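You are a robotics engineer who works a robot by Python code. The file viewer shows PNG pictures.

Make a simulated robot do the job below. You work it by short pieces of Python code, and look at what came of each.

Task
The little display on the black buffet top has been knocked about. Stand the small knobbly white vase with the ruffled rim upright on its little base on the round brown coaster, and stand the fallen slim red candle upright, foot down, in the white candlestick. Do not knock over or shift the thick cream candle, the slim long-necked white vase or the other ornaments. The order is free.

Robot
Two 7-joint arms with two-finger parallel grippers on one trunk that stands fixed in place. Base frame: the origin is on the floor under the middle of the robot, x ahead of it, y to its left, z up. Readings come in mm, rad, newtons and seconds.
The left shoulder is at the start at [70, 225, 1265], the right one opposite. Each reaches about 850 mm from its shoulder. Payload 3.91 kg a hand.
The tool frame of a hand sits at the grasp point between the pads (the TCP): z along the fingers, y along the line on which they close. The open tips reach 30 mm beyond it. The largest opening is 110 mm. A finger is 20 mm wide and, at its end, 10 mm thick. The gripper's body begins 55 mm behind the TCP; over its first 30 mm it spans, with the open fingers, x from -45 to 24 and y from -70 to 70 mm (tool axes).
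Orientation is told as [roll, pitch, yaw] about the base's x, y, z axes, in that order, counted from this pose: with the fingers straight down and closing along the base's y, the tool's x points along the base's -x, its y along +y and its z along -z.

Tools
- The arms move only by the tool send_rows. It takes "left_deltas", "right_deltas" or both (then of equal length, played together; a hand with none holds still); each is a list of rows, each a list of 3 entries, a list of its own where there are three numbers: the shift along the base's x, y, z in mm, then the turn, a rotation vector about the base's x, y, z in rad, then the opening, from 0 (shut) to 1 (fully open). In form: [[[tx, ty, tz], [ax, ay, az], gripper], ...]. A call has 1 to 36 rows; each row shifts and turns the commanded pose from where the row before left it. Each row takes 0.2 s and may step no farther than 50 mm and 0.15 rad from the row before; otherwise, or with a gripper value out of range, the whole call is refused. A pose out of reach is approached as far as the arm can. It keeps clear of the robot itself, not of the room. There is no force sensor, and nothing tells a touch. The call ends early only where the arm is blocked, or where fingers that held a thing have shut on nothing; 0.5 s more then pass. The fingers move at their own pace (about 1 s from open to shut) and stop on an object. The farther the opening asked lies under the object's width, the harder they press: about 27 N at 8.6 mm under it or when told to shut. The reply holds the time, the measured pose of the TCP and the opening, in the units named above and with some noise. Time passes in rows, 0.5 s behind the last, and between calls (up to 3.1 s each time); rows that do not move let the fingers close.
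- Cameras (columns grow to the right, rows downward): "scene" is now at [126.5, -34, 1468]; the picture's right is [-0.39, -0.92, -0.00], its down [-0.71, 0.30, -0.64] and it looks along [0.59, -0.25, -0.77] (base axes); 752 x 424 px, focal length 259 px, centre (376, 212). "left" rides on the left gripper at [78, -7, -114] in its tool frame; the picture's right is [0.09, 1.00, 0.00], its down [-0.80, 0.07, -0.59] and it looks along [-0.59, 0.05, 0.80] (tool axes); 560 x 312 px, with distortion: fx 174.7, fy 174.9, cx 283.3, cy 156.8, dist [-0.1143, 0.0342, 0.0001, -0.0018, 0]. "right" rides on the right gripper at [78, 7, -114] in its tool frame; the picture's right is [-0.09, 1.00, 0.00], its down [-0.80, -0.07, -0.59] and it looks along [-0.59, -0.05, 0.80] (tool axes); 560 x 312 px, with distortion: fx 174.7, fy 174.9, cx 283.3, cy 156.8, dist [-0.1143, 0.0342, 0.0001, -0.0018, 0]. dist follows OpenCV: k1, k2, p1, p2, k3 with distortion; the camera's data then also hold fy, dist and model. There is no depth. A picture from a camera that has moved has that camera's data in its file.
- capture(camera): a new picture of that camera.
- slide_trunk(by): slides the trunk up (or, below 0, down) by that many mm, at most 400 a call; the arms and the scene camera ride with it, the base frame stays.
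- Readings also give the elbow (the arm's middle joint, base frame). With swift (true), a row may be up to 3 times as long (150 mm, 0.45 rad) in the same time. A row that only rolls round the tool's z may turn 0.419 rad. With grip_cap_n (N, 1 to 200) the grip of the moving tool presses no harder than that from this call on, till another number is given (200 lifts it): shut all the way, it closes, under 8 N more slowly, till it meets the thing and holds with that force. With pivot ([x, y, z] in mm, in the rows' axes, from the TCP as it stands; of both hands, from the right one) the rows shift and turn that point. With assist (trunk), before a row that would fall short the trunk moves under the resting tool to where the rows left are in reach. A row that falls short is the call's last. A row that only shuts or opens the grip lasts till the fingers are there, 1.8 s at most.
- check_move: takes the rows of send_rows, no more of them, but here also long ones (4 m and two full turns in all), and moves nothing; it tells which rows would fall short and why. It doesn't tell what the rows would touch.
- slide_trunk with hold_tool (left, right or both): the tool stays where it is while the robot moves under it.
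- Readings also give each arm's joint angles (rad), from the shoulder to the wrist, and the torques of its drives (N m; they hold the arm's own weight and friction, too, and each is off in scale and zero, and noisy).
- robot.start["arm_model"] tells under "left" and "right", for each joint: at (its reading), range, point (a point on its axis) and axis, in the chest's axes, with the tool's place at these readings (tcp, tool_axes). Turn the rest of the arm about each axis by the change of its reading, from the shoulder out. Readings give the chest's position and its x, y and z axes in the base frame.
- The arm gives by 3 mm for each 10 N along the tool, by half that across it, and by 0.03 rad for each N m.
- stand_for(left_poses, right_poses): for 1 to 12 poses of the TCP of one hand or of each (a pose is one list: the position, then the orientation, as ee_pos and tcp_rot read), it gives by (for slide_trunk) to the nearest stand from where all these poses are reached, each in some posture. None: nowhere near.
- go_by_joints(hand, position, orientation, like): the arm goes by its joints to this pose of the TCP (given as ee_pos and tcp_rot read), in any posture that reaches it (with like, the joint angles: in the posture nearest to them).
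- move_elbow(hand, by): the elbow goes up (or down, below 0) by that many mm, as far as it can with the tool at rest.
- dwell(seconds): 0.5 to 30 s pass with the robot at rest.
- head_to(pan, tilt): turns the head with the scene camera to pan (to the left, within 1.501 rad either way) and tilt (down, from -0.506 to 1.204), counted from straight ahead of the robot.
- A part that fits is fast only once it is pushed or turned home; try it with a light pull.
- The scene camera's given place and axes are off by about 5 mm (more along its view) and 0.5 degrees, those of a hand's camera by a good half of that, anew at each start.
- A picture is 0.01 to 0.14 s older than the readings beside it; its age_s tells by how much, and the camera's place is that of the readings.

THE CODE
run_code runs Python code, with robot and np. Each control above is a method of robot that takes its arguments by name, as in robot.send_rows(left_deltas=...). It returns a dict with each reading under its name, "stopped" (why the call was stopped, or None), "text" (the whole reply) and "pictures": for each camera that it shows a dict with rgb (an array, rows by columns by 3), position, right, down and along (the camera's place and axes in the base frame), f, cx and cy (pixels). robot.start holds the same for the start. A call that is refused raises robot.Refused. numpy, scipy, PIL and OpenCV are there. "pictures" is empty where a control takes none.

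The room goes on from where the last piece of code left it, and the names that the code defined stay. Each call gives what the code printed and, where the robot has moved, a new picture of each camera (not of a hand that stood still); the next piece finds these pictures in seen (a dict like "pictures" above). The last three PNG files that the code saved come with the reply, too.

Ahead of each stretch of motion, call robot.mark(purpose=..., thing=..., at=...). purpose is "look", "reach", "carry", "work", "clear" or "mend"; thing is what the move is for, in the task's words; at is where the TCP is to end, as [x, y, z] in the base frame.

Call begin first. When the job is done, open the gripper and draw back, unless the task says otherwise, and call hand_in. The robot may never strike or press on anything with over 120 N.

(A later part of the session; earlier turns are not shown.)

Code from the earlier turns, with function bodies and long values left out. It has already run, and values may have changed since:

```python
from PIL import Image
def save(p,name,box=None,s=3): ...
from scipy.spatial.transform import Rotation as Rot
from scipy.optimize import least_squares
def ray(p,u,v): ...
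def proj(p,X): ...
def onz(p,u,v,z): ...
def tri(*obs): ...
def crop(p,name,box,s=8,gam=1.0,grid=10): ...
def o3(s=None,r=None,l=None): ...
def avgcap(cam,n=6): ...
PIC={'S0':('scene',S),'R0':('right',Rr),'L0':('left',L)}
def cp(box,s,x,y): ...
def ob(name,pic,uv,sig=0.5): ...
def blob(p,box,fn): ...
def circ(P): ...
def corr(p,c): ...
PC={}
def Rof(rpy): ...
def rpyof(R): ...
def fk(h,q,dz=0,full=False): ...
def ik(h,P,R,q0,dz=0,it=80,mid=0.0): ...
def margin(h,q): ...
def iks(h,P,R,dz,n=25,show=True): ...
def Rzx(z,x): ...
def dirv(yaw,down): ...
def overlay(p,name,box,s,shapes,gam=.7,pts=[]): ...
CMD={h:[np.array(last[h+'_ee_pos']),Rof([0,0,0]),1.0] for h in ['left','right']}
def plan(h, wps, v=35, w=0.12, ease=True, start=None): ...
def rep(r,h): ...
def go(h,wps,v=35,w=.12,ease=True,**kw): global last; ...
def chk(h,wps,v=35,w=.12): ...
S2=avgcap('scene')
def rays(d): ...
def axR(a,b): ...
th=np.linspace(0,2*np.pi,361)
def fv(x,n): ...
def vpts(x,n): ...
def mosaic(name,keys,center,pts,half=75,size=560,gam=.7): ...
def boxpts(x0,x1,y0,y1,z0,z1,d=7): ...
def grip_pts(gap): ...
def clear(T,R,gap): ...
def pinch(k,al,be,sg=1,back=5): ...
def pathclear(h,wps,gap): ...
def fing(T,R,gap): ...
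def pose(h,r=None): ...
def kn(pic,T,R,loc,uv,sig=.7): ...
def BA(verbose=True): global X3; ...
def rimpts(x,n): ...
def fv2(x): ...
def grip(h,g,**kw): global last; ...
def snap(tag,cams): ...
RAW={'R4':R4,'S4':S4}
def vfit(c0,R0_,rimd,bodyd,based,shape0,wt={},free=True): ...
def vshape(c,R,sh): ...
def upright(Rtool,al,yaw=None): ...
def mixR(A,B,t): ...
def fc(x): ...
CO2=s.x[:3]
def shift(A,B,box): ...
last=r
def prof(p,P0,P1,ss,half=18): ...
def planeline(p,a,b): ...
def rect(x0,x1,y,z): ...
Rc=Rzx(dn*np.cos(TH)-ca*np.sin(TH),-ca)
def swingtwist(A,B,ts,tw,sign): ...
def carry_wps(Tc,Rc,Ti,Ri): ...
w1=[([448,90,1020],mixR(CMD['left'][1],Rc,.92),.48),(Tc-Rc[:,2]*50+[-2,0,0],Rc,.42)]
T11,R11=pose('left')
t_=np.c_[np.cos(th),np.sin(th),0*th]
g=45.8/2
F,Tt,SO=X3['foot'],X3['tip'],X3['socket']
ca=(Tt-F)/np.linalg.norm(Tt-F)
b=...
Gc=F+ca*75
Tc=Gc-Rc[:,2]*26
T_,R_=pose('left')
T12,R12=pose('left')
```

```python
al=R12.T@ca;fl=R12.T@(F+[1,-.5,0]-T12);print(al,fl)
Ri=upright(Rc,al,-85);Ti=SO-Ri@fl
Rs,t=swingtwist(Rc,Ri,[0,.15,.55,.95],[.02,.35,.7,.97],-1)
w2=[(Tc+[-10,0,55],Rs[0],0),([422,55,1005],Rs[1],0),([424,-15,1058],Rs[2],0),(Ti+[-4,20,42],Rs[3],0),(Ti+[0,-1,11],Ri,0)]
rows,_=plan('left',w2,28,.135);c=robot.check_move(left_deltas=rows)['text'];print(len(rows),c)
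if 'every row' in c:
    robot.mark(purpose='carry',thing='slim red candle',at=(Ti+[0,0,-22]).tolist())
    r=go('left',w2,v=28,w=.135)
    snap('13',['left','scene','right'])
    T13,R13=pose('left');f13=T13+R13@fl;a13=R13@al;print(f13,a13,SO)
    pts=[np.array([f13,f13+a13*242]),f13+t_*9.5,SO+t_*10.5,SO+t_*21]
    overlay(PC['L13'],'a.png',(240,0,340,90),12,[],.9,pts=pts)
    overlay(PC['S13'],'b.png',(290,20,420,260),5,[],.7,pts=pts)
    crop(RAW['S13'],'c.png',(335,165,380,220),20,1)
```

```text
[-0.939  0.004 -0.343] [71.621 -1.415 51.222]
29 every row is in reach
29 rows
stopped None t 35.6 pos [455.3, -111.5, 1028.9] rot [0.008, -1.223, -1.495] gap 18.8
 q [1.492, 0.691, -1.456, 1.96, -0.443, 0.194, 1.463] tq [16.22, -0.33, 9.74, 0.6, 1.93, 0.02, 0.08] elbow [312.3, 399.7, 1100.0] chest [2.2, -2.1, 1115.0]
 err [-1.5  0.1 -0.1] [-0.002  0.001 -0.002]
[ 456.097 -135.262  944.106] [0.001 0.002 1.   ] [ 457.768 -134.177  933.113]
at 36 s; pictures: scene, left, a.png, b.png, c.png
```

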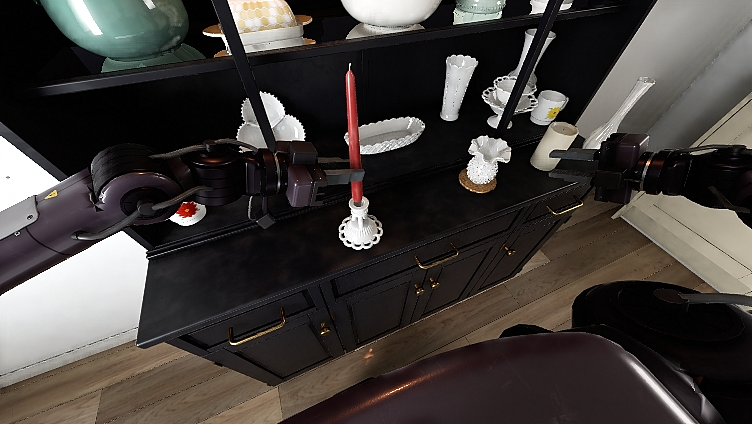

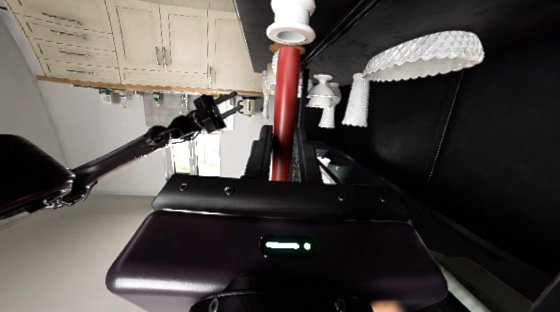

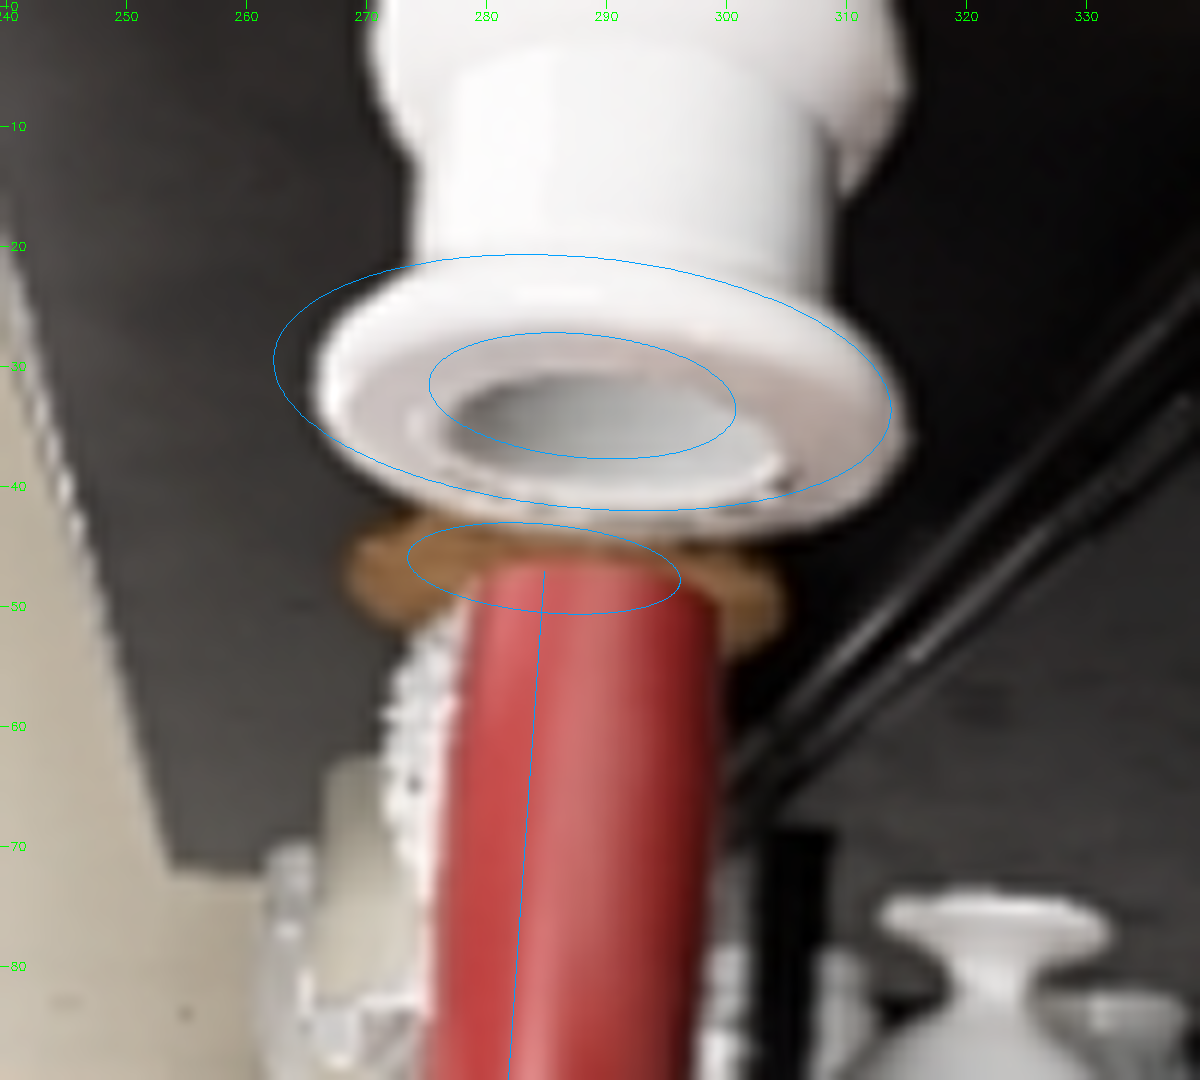

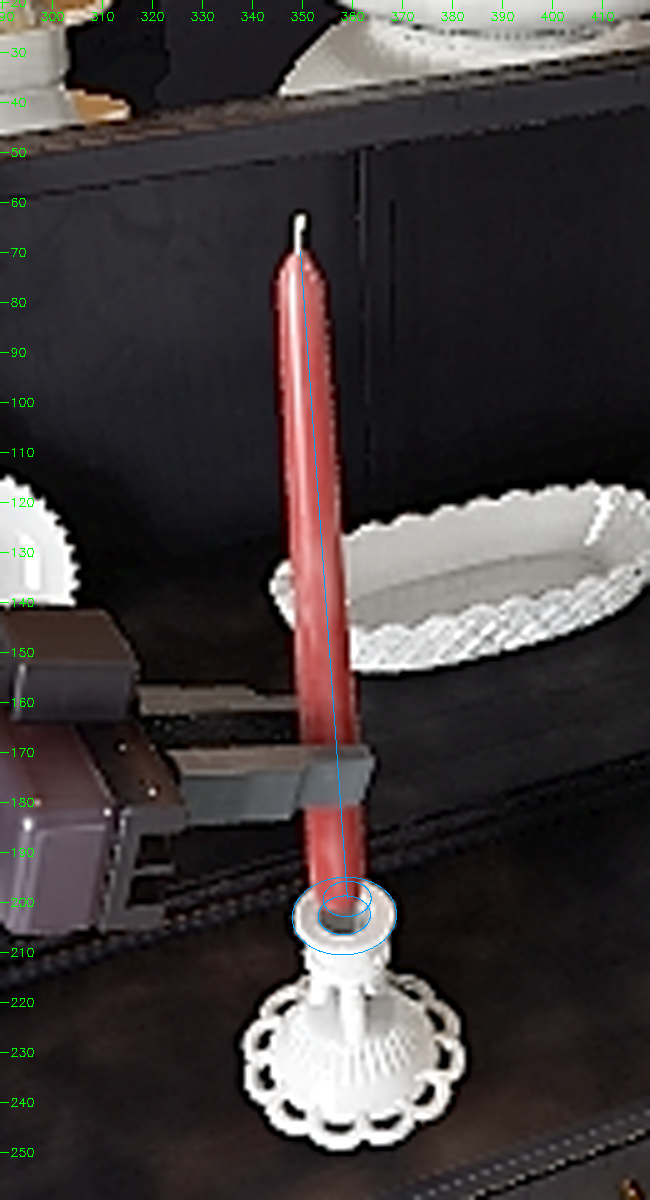

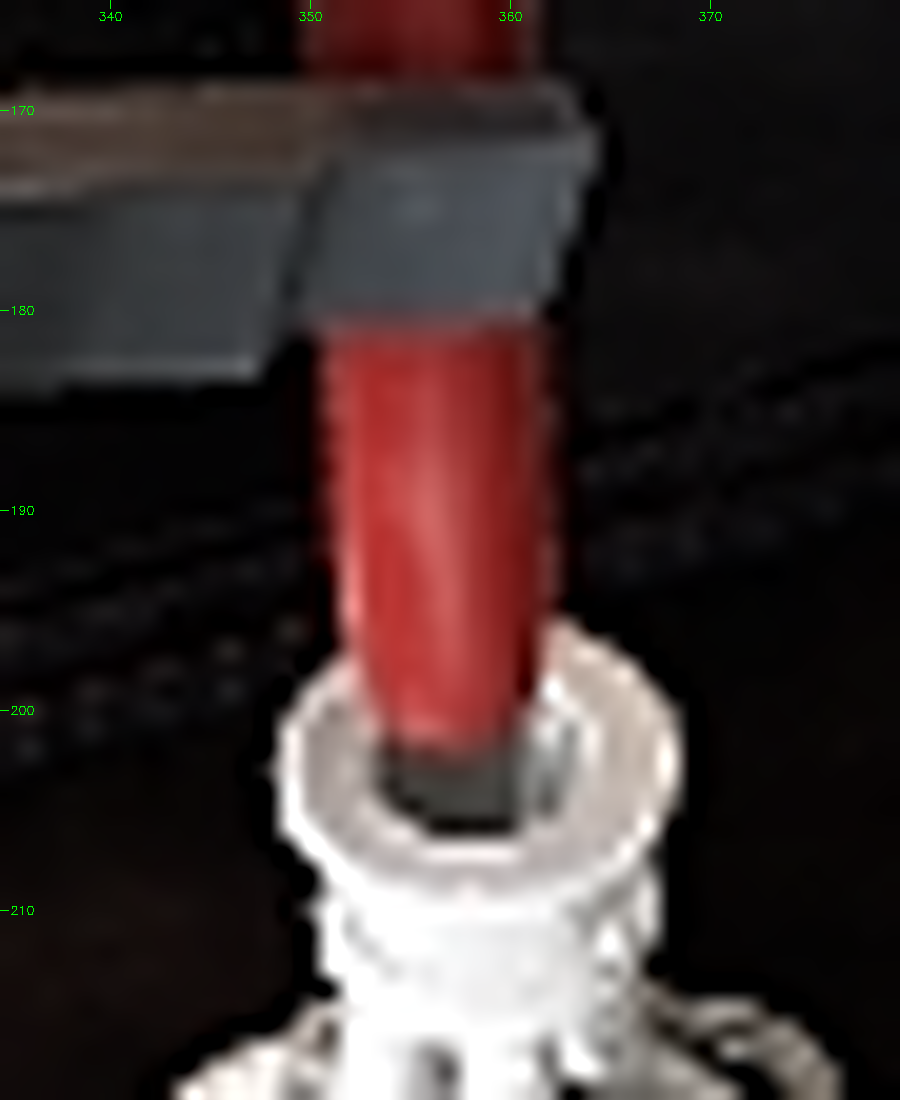

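```python
Lc,Sc=PC['L13'],PC['S13']
so,e1=tri((Lc,*cp((240,0),12,612,437)),(Sc,*cp((335,165),20,477,757)))
fo,e2=tri((Lc,*cp((240,0),12,596,597)),(Sc,*cp((335,165),20,455,685)))
print(so,e1,fo,e2,so-fo)
def edges(p,v,u0,u1):
    im=p['rgb'].astype(float);row=im[v-1:v+2,u0:u1].mean(0);return row
for v in [60,85,110,120,165,178]:
    row=edges(Lc,v,264,306);print(v,(row[:,0]-row[:,1]).round().astype(int).tolist())
for v in [80,95,110,160,185,192]:
    row=edges(Sc,v,341,366);print(v,(row[:,0]).round().astype(int).tolist())
crop(RAW['L13'],'a.png',(240,15,330,190),7,.6)
```

```text
[ 459.03  -134.588  934.028] [1.5, 1.5] [ 458.762 -132.741  945.336] [1.2, 1.2] [  0.268  -1.847 -11.308]
60 [4, 3, 4, 4, 3, 4, 4, 3, 3, 3, 3, 6, 18, 47, 81, 106, 117, 121, 123, 122, 119, 113, 106, 101, 96, 94, 94, 97, 98, 99, 99, 94, 85, 74, 59, 39, 20, 7, 3, 2, 1, 1]
85 [5, 4, 4, 3, 3, 6, 8, 9, 9, 10, 23, 48, 80, 104, 120, 128, 129, 125, 116, 105, 98, 99, 104, 108, 110, 109, 106, 101, 95, 88, 80, 69, 54, 34, 17, 6, 1, 1, 1, 1, 1, 1]
110 [4, 5, 7, 6, 4, 3, 2, 2, 9, 31, 69, 101, 117, 122, 120, 111, 94, 73, 59, 56, 64, 73, 81, 86, 86, 84, 79, 72, 63, 52, 40, 27, 14, 6, 2, 2, 1, 1, 1, 1, 1, 1]
120 [3, 2, 3, 2, 1, 1, 1, 4, 17, 44, 73, 94, 103, 103, 98, 87, 72, 57, 54, 60, 69, 76, 78, 79, 76, 71, 65, 55, 46, 35, 24, 12, 5, 2, 1, 1, 1, 1, 1, 2, 1, 1]
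165 [1, 1, 2, 2, 1, 3, 10, 20, 47, 65, 70, 65, 58, 50, 45, 42, 43, 45, 47, 49, 50, 48, 45, 41, 34, 26, 17, 12, 9, 7, 4, 2, 2, 2, 1, 1, 0, 0, -1, -1, -1, -1]
178 [1, 1, 0, 1, 2, 7, 23, 50, 76, 90, 92, 85, 74, 65, 61, 60, 60, 62, 64, 65, 64, 61, 54, 43, 31, 20, 15, 12, 9, 5, 3, 2, 1, 1, 2, 2, 2, 1, 0, 1, 1, 0]
80 [18, 18, 19, 21, 83, 212, 203, 255, 216, 186, 184, 167, 149, 101, 18, 16, 12, 10, 11, 10, 9, 5, 15, 9, 10]
95 [12, 12, 13, 17, 26, 144, 189, 210, 255, 177, 180, 177, 153, 135, 123, 20, 13, 8, 6, 6, 7, 6, 11, 7, 6]
110 [13, 12, 12, 13, 20, 34, 173, 185, 233, 255, 181, 184, 179, 158, 133, 119, 32, 12, 7, 6, 7, 6, 4, 8, 6]
160 [58, 55, 46, 48, 52, 53, 56, 57, 85, 126, 134, 141, 138, 142, 144, 146, 127, 105, 86, 105, 24, 23, 20, 17, 15]
185 [4, 5, 4, 6, 2, 2, 2, 3, 8, 19, 116, 172, 169, 172, 173, 177, 159, 145, 128, 104, 96, 59, 15, 10, 13]
192 [8, 5, 7, 7, 10, 8, 10, 8, 12, 14, 72, 199, 184, 186, 187, 202, 192, 164, 142, 122, 100, 87, 17, 13, 13]
at 36 s; pictures: a.png
```

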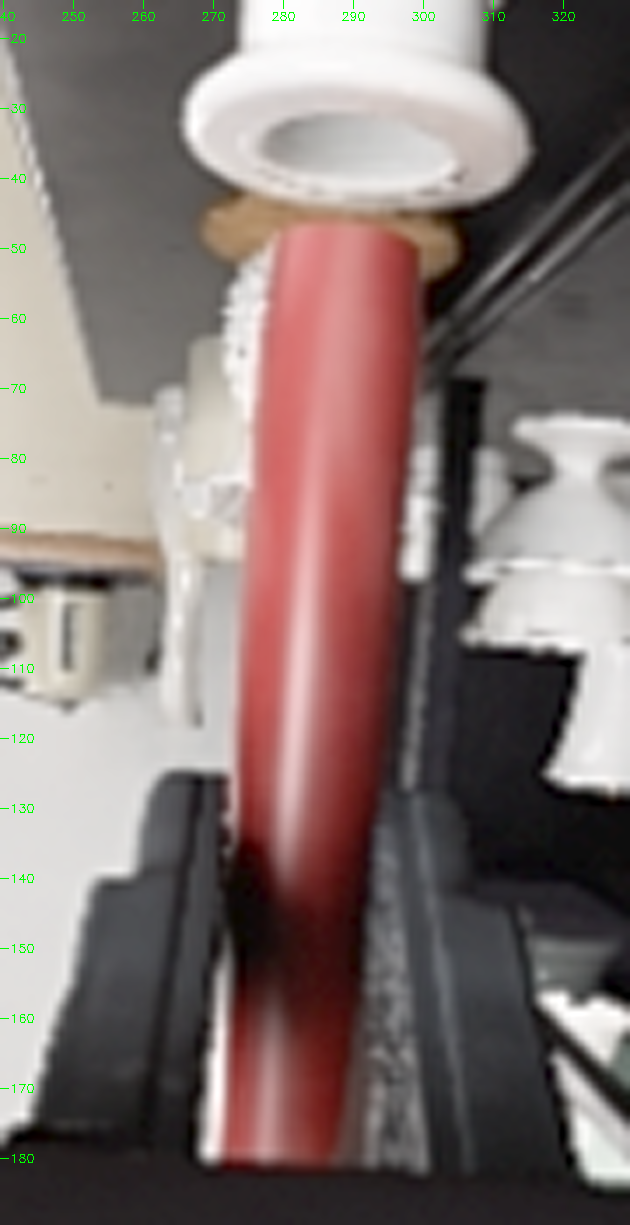

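```python
def pl(p,uvs):
    D=np.array([ray(p,*q)[1] for q in uvs]);return np.linalg.svd(D)[2][-1]
n1=pl(Lc,[(289.2,49.3),(288.2,60),(286.4,85),(284.5,110),(283.6,120),(279.8,178)]);n2=pl(Sc,[(349.3,70),(349.9,80),(350.9,95),(351.6,110),(354.8,160),(356.3,185),(356.7,192),(357.25,198.8)])
a_=np.cross(n1,n2);a_/=np.linalg.norm(a_)*np.sign(a_[2]);print('axis',a_)
fl=R13.T@(fo-T13);al=R13.T@a_
dR=Rot.from_rotvec(np.cross(a_,[0,0,1])).as_matrix()
assert a_[2]>.998
Tn,Rn=CMD['left'][0],CMD['left'][1];fcmd=Tn+Rn@fl;Rn2=dR@Rn
base=fcmd+(so-fo)-Rn2@fl   # commanded TCP with the foot at the socket's mouth
robot.mark(purpose='carry',thing='slim red candle',at=(base+[0,0,-22]).tolist())
r=go('left',[(base+[0,0,5],Rn2,0),(base+[0,0,-11],Rn2,0)],v=4,w=.02)
snap('14',['left','scene'])
def cmp2(a,b):
    ims=[crop(RAW['L'+k],None,(245,0,335,140),5,.9) for k in (a,b)]+[crop(RAW['S'+k],None,(330,160,390,260),7,1) for k in (a,b)]
    Image.fromarray(np.hstack(ims)).save('a.png')
    print('stick shift',shift(RAW['S13'],RAW['S'+b],(334,216,386,254)),'ref',shift(RAW['S13'],RAW['S'+b],(455,130,515,196)),'tip',shift(RAW['S'+a],RAW['S'+b],(338,55,362,95)))
cmp2('13','14')
```

```text
axis [ 0.006 -0.013  1.   ]
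8 rows
stopped None t 37.6 pos [456.5, -111.0, 1006.4] rot [0.016, -1.234, -1.503] gap 18.8
 q [1.438, 0.693, -1.48, 1.955, -0.405, 0.182, 1.4] tq [15.23, -0.72, 9.56, 0.67, 1.92, -0.01, 0.04] elbow [311.9, 400.7, 1082.9] chest [2.2, -2.3, 1115.0]
 err [-0.1  1.4  0. ] [-0.001  0.004 -0.003]
stick shift (0.992, array([-0.142,  0.031])) ref (0.992, array([-0.074, -0.007])) tip (0.943, array([ 0.514, 19.159]))
at 38 s; pictures: scene, left, a.png
```

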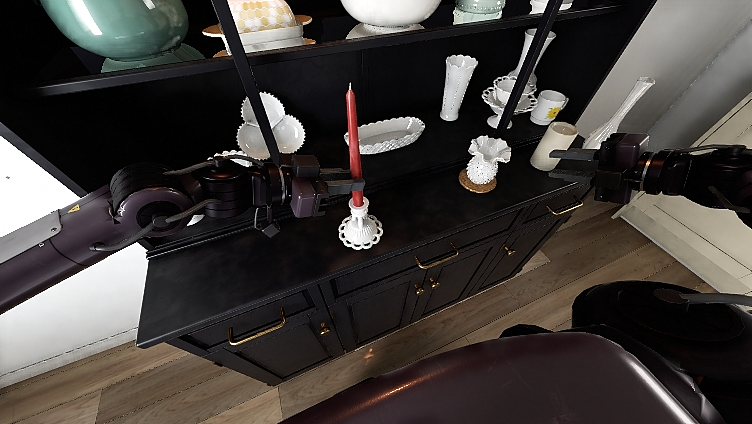

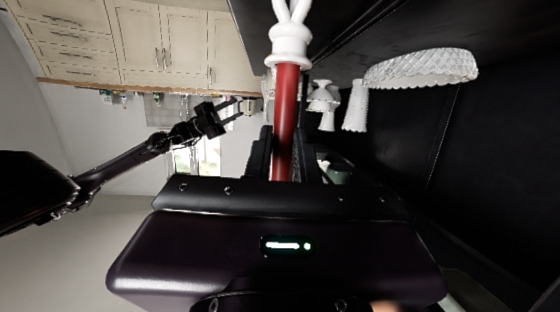

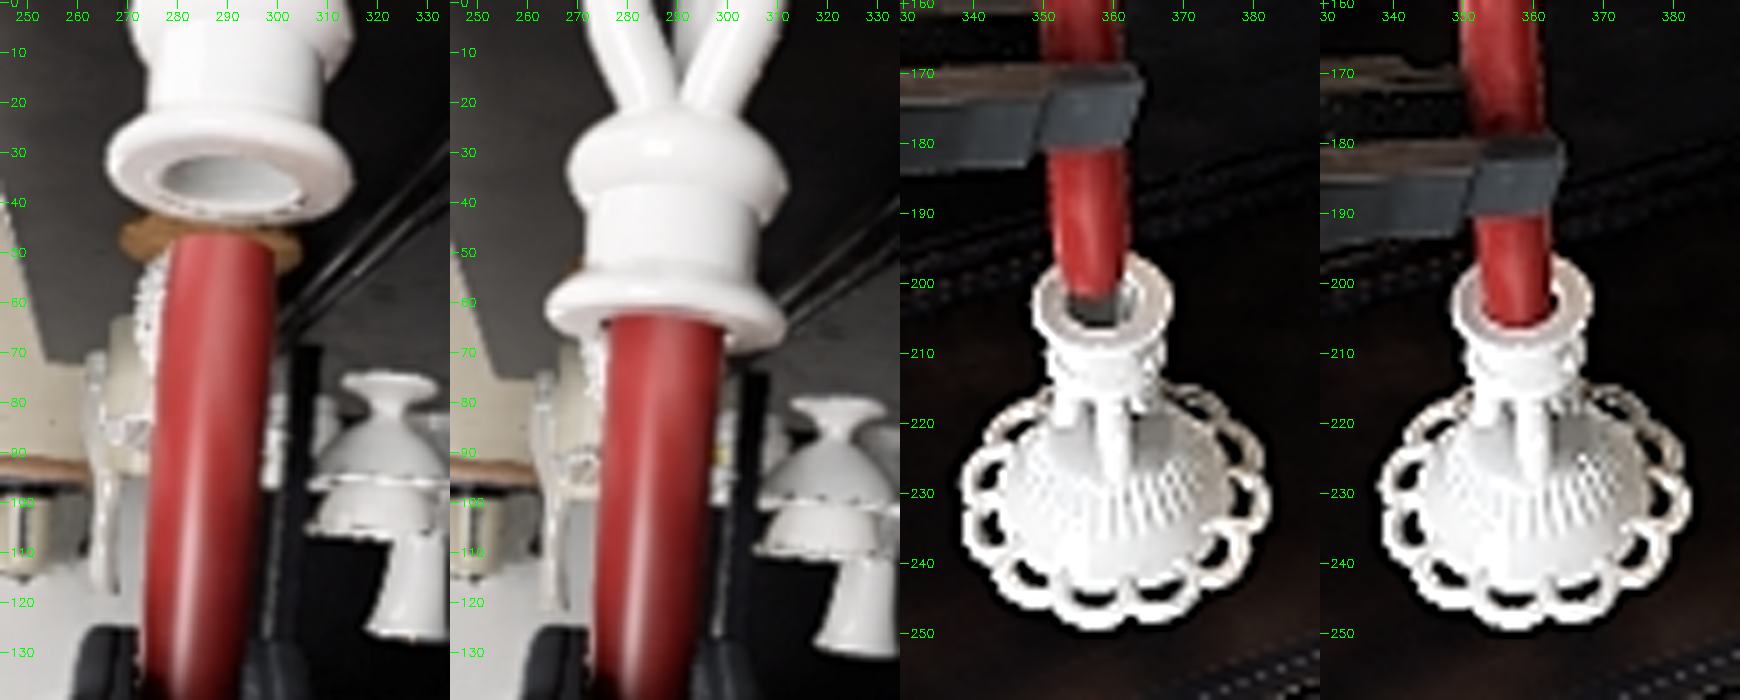

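```python
def force(h,r,r0):
    q=r[h+'_joint angles'];T,R,pts,ax=fk(h,q,-150,True);P=T+R@fl
    J=np.cross(ax,P-pts)/1000;d=np.array(r[h+'_joint torques'])-r0[h+'_joint torques'];w=np.array([1,1,1.5,1.5,6,6,6])
    return -np.linalg.lstsq(J*w[:,None],d*w,rcond=None)[0]
r14=last
p0=CMD['left'][0].copy()
r=go('left',[(p0+[-.4,-.8,-3],None,0),(p0+[-.4,-.8,-12],None,0)],v=3)
print('force',force('left',r,r14));snap('15',['left','scene']);cmp2('14','15')
```

```text
6 rows
stopped None t 39.3 pos [456.6, -112.8, 993.2] rot [0.018, -1.232, -1.505] gap 18.8
 q [1.415, 0.689, -1.492, 1.95, -0.393, 0.173, 1.374] tq [15.4, -1.55, 9.77, 0.97, 1.97, 0.04, 0.09] elbow [311.3, 398.8, 1076.1] chest [2.3, -2.1, 1115.0]
 err [ 0.4  0.4 -1.2] [ 0.001  0.003 -0.003]
force [0.204 0.823 0.109]
stick shift (0.997, array([-0.03 ,  0.019])) ref (0.997, array([-0.014, -0.013])) tip (0.936, array([1.56 , 9.024]))
at 39 s; pictures: scene, left, a.png
```

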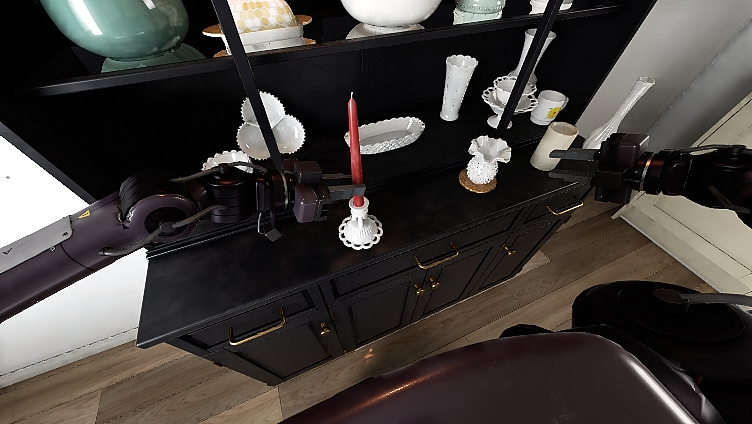

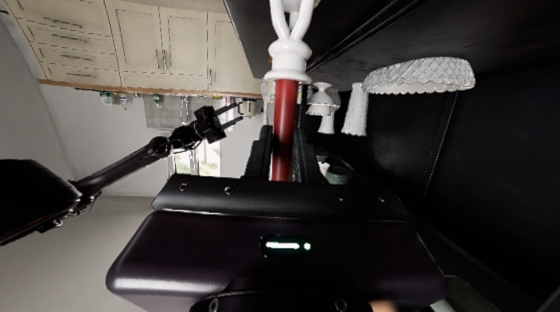

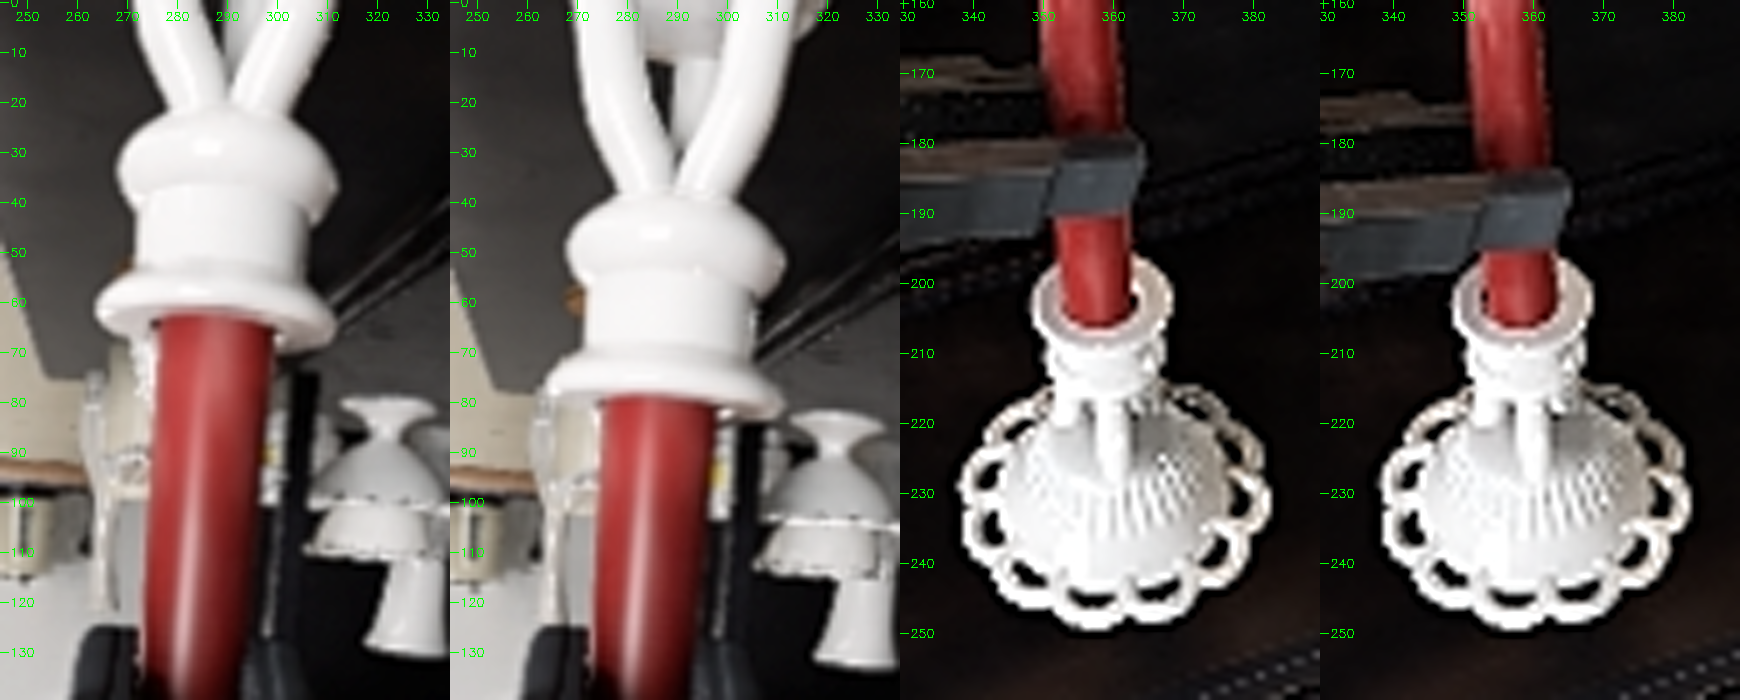

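```python
r15=last
r=go('left',[(CMD['left'][0]+[0,0,-6],None,0)],v=2,ease=False)
print('force',force('left',r,r15));snap('16',['left','scene']);cmp2('15','16')
print('stick in hand view',shift(RAW['L15'],RAW['L16'],(268,20,312,75)))
```

```text
3 rows
stopped None t 40.1 pos [456.6, -112.6, 992.9] rot [0.023, -1.24, -1.51] gap 18.8
 q [1.408, 0.689, -1.492, 1.946, -0.384, 0.176, 1.365] tq [12.09, 0.07, 5.38, 0.11, 0.09, -0.25, -0.01] elbow [312.3, 400.9, 1077.1] chest [1.9, -1.8, 1115.8]
 err [0.4 0.6 4.5] [-0.006  0.001 -0.003]
force [-0.342 -0.121  7.434]
stick shift (0.99, array([ 0.022, -0.186])) ref (0.987, array([-0.142,  0.057])) tip (0.948, array([-0.781,  0.651]))
stick in hand view (0.997, array([-0.217, -0.016]))
at 40 s; pictures: scene, a.png
```

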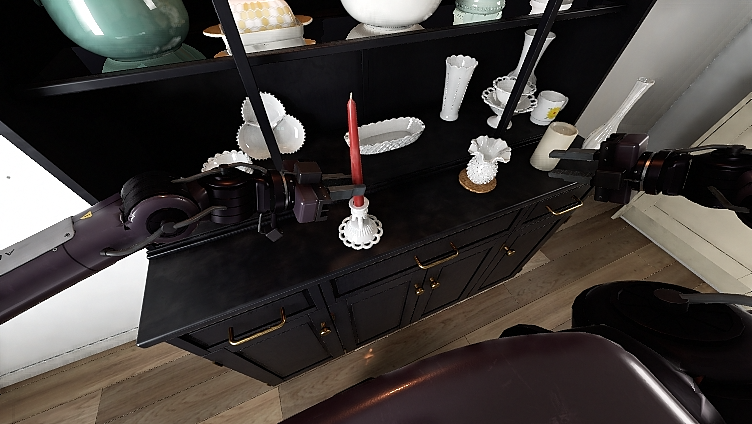

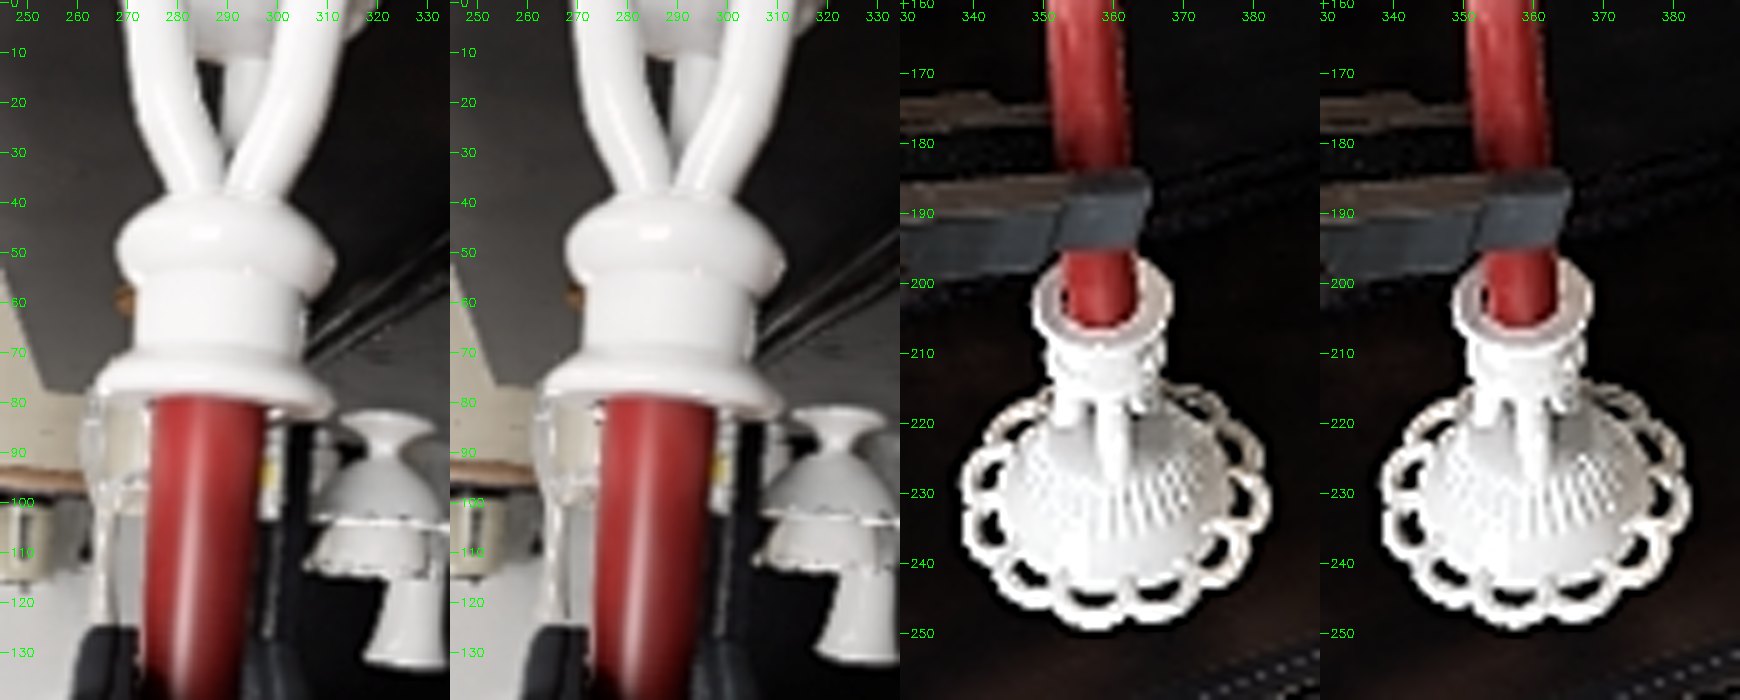

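```python
out=CMD['left'][0]-CMD['left'][1][:,2]*130+[-25,0,10]
robot.mark(purpose='clear',thing='slim red candle',at=out.tolist())
rows=[[[0,0,4],[0,0,0],.12],[[0,0,0],[0,0,0],.2],[[0,0,0],[0,0,0],.26],[[0,0,0],[0,0,0],.34],[[0,0,0],[0,0,0],.5]]
r=robot.send_rows(left_deltas=rows);last=r;CMD['left'][0]=CMD['left'][0]+[0,0,4];CMD['left'][2]=.5;rep(r,'left')
snap('17',['left','scene'])
Image.fromarray(np.hstack([crop(RAW[k],None,(310,70,410,260),5,.8) for k in ['S16','S17']]+[crop(RAW['L17'],None,(230,0,340,190),5,.8)])).save('a.png')
```

```text
stopped None t 41.6 pos [456.5, -110.9, 993.2] rot [0.024, -1.236, -1.51] gap 54.7
 q [1.428, 0.691, -1.511, 1.948, -0.374, 0.18, 1.374] tq [15.86, -1.11, 9.37, 1.02, 1.86, 0.12, 0.09] elbow [309.6, 399.0, 1081.0] chest [3.6, -1.5, 1115.0]
 err [0.3 2.3 0.8] [-0.002  0.001 -0.002]
at 42 s; pictures: scene, left, a.png
```

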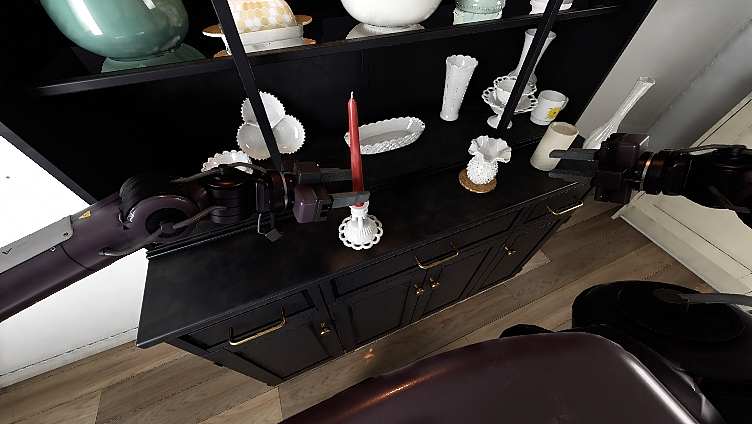

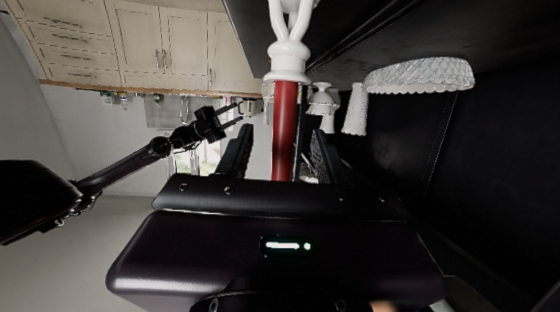

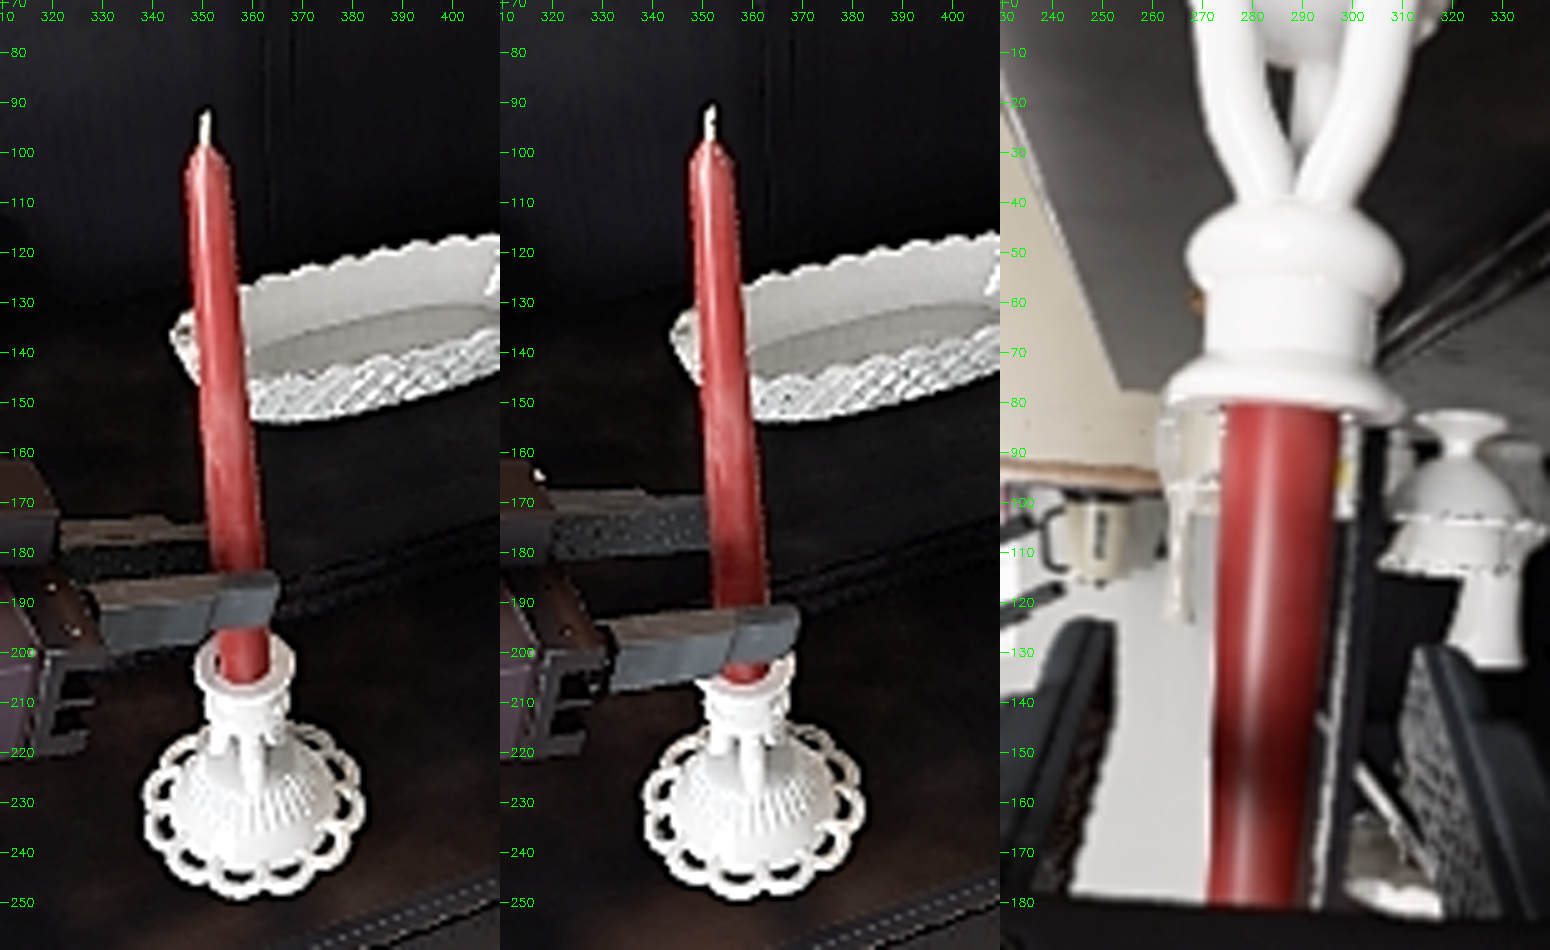

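```python
p0=CMD['left'][0].copy();zt=CMD['left'][1][:,2]
rows,end=plan('left',[(p0-zt*45,None,.6),(out,None,1.0)],v=22)
rr=[[[0,0,0],[0,0,0],float(g)] for g in np.linspace(.4,1,len(rows))]
print(clear(*pose('right'),110),robot.check_move(left_deltas=rows,right_deltas=rr)['text'])
robot.mark(purpose='clear',thing='slim red candle',at=out.tolist())
r=robot.send_rows(left_deltas=rows,right_deltas=rr);last=r;CMD['left']=list(end);rep(r,'left')
snap('18',['left','scene','right'])
for n,b in dict(cream=(528,116,582,146),slimtop=(625,70,690,110),stick=(334,216,386,254),mug=(138,172,210,230),dish=(370,112,430,156),tall=(435,50,482,124),compote=(478,70,572,128)).items():
    try: print(n,shift(S2,RAW['S18'],b))
    except Exception as e: print(n,'no match')
print('vase',shift(RAW['S10'],RAW['S18'],(455,130,515,196)))
Image.fromarray(np.hstack([crop(p,None,(520,60,700,185),5,.7) for p in [S2,RAW['S18']]])).save('a.png')
overlay(PC['S18'],'b.png',(300,60,600,270),5,[],.7,pts=[np.array([so,so+[0,0,240]]),np.array([CO2,CO2+[0,0,102]])])
```

```text
{'cream': 191, 'slim': 237, 'table': 197, 'hutch': 162} every row is in reach
stopped None t 43.6 pos [419.0, 10.6, 1041.5] rot [0.017, -1.229, -1.503] gap 110.0
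 q [1.504, 1.143, -1.429, 2.21, -0.44, 0.405, 1.442] tq [11.48, -0.63, 8.21, -0.34, 1.79, 0.14, 0.06] elbow [213.2, 489.8, 1105.9] chest [2.2, -1.7, 1114.9]
 err [-1.3  1.6  0.2] [ 0.004  0.004 -0.002]
cream (0.747, array([-0.42 ,  0.733]))
slimtop (0.789, array([-15.297,  -3.281]))
stick (0.973, array([ 0.788, -0.345]))
mug (0.191, array([ 2.989, -8.872]))
dish (0.983, array([0.58 , 0.035]))
tall (0.983, array([0.482, 0.297]))
compote (0.95, array([0.332, 0.444]))
vase (0.981, array([ 0.473, -0.084]))
at 44 s; pictures: scene, right, left, a.png, b.png
```

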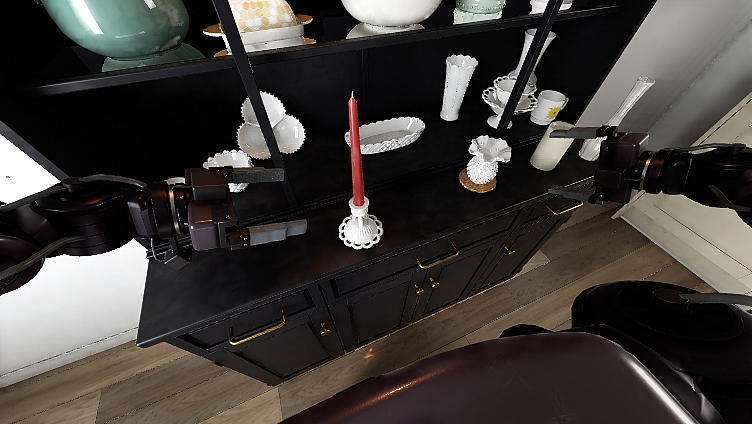

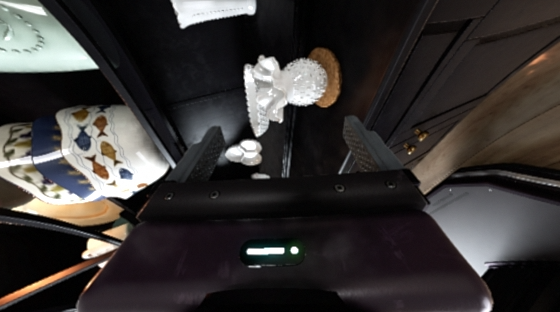

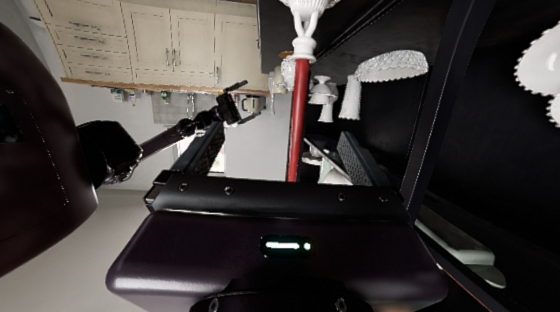

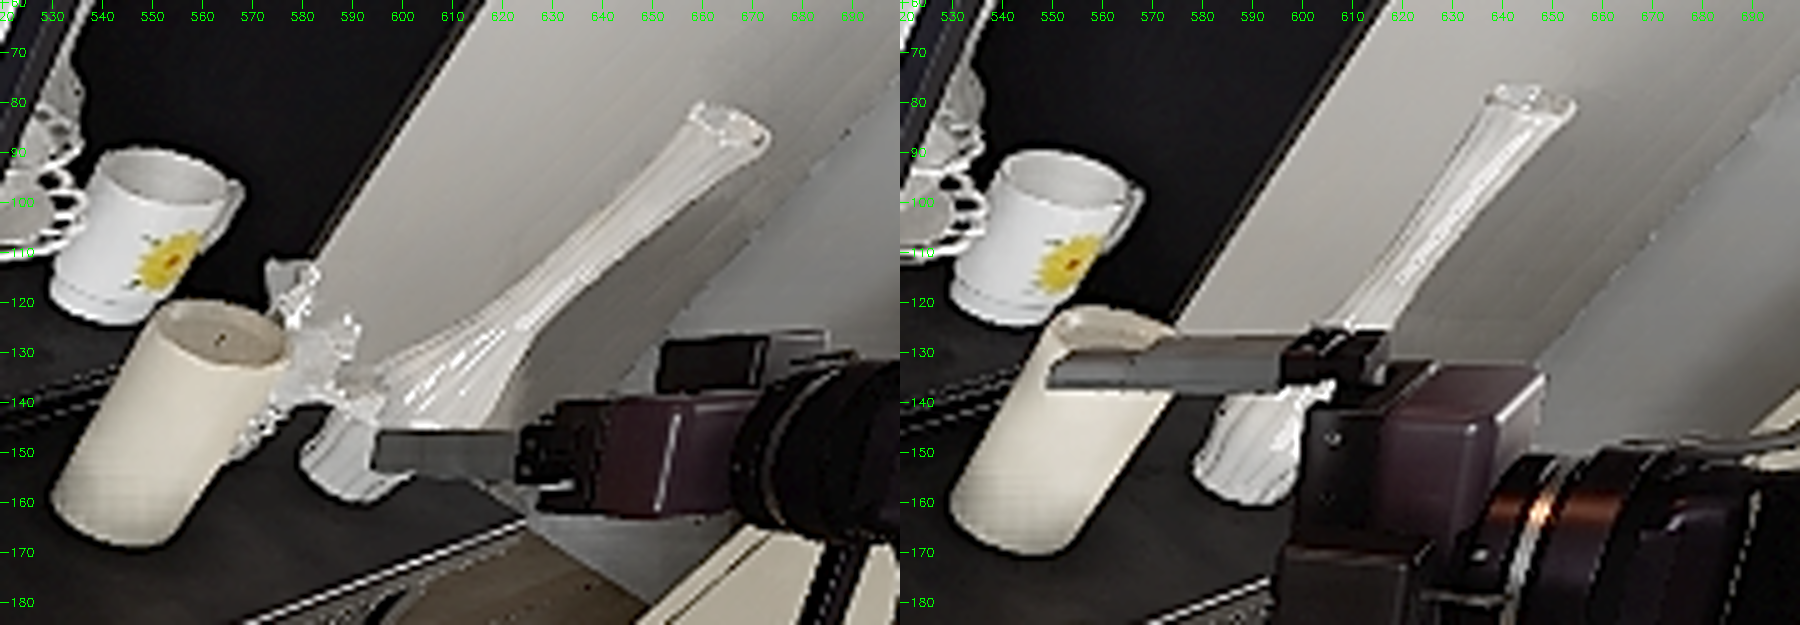

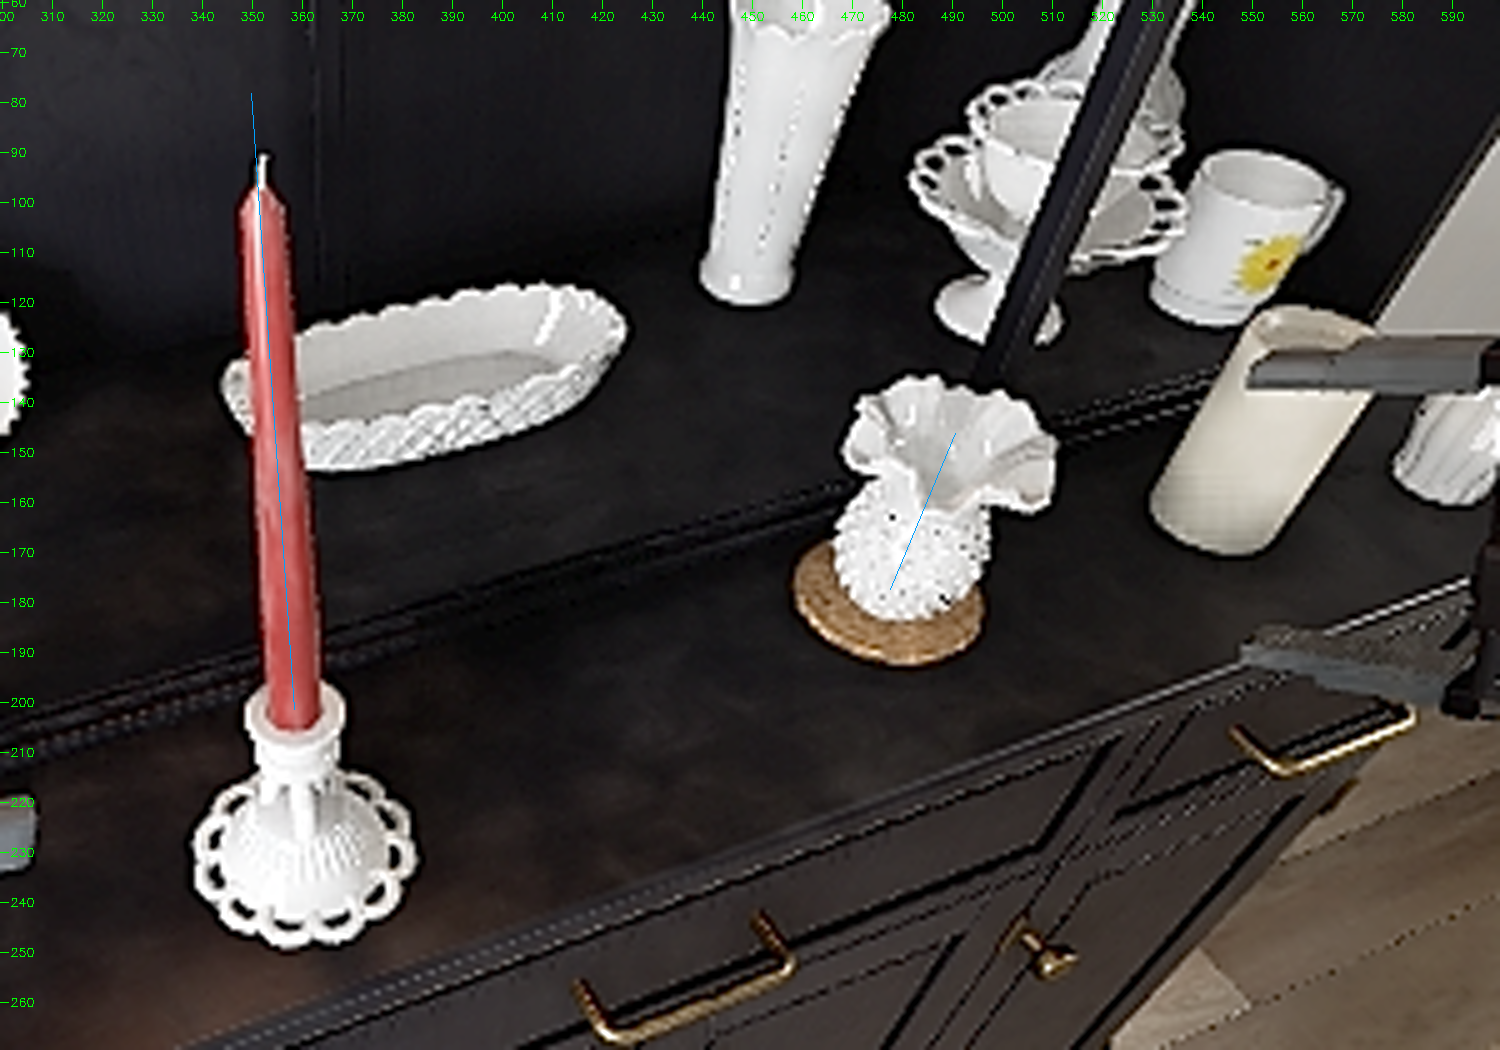

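```python
for k,off,pts_c,pts_s,top in [('S2',0,[(52,497),(75,527),(115,544),(150,547),(180,538)],[(300,462),(320,488),(360,502),(385,495)],(729,124)),('S18',900,[(950,507),(975,537),(1010,553),(1045,555),(1072,547)],[(1194,468),(1215,492),(1255,504),(1282,495)],(1530,102))]:
    f=lambda q:cp((520,60),5,q[0]-off,q[1])
    def cen(pts,r_,x0):
        P=np.array([onz(PC[k],*f(q),835)[:2] for q in pts]);return least_squares(lambda x:np.linalg.norm(P-x,axis=1)-r_,x0).x
    print(k,'cream',cen(pts_c,34,[485,-717]).round(),'slim base',cen(pts_s,25,[453,-865]).round(),'slim top',onz(PC[k],*f(top),1055).round())
ims=[overlay(PC[k],None,(520,60,700,185),3,[(485,-717,835,34),(453,-865,835,25),(416,-874,1055,17),(453,-865,1055,17)]) for k in ['S4','S5','S6','S7','S10','S18']]
Image.fromarray(np.vstack([np.hstack(ims[:3]),np.hstack(ims[3:])])).save('a.png')
ims=[overlay(PC[k],None,(0,0,560,240),3,[(485,-717,947,34),(416,-874,1055,17),(453,-865,1055,17)]) for k in ['R5','R6']]
Image.fromarray(np.vstack(ims)).save('b.png')
```

```text
S2 cream [ 482. -715.] slim base [ 453. -866.] slim top [ 418. -875. 1055.]
S18 cream [ 478. -708.] slim base [ 454. -863.] slim top [ 454. -861. 1055.]
at 44 s; pictures: a.png, b.png
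```

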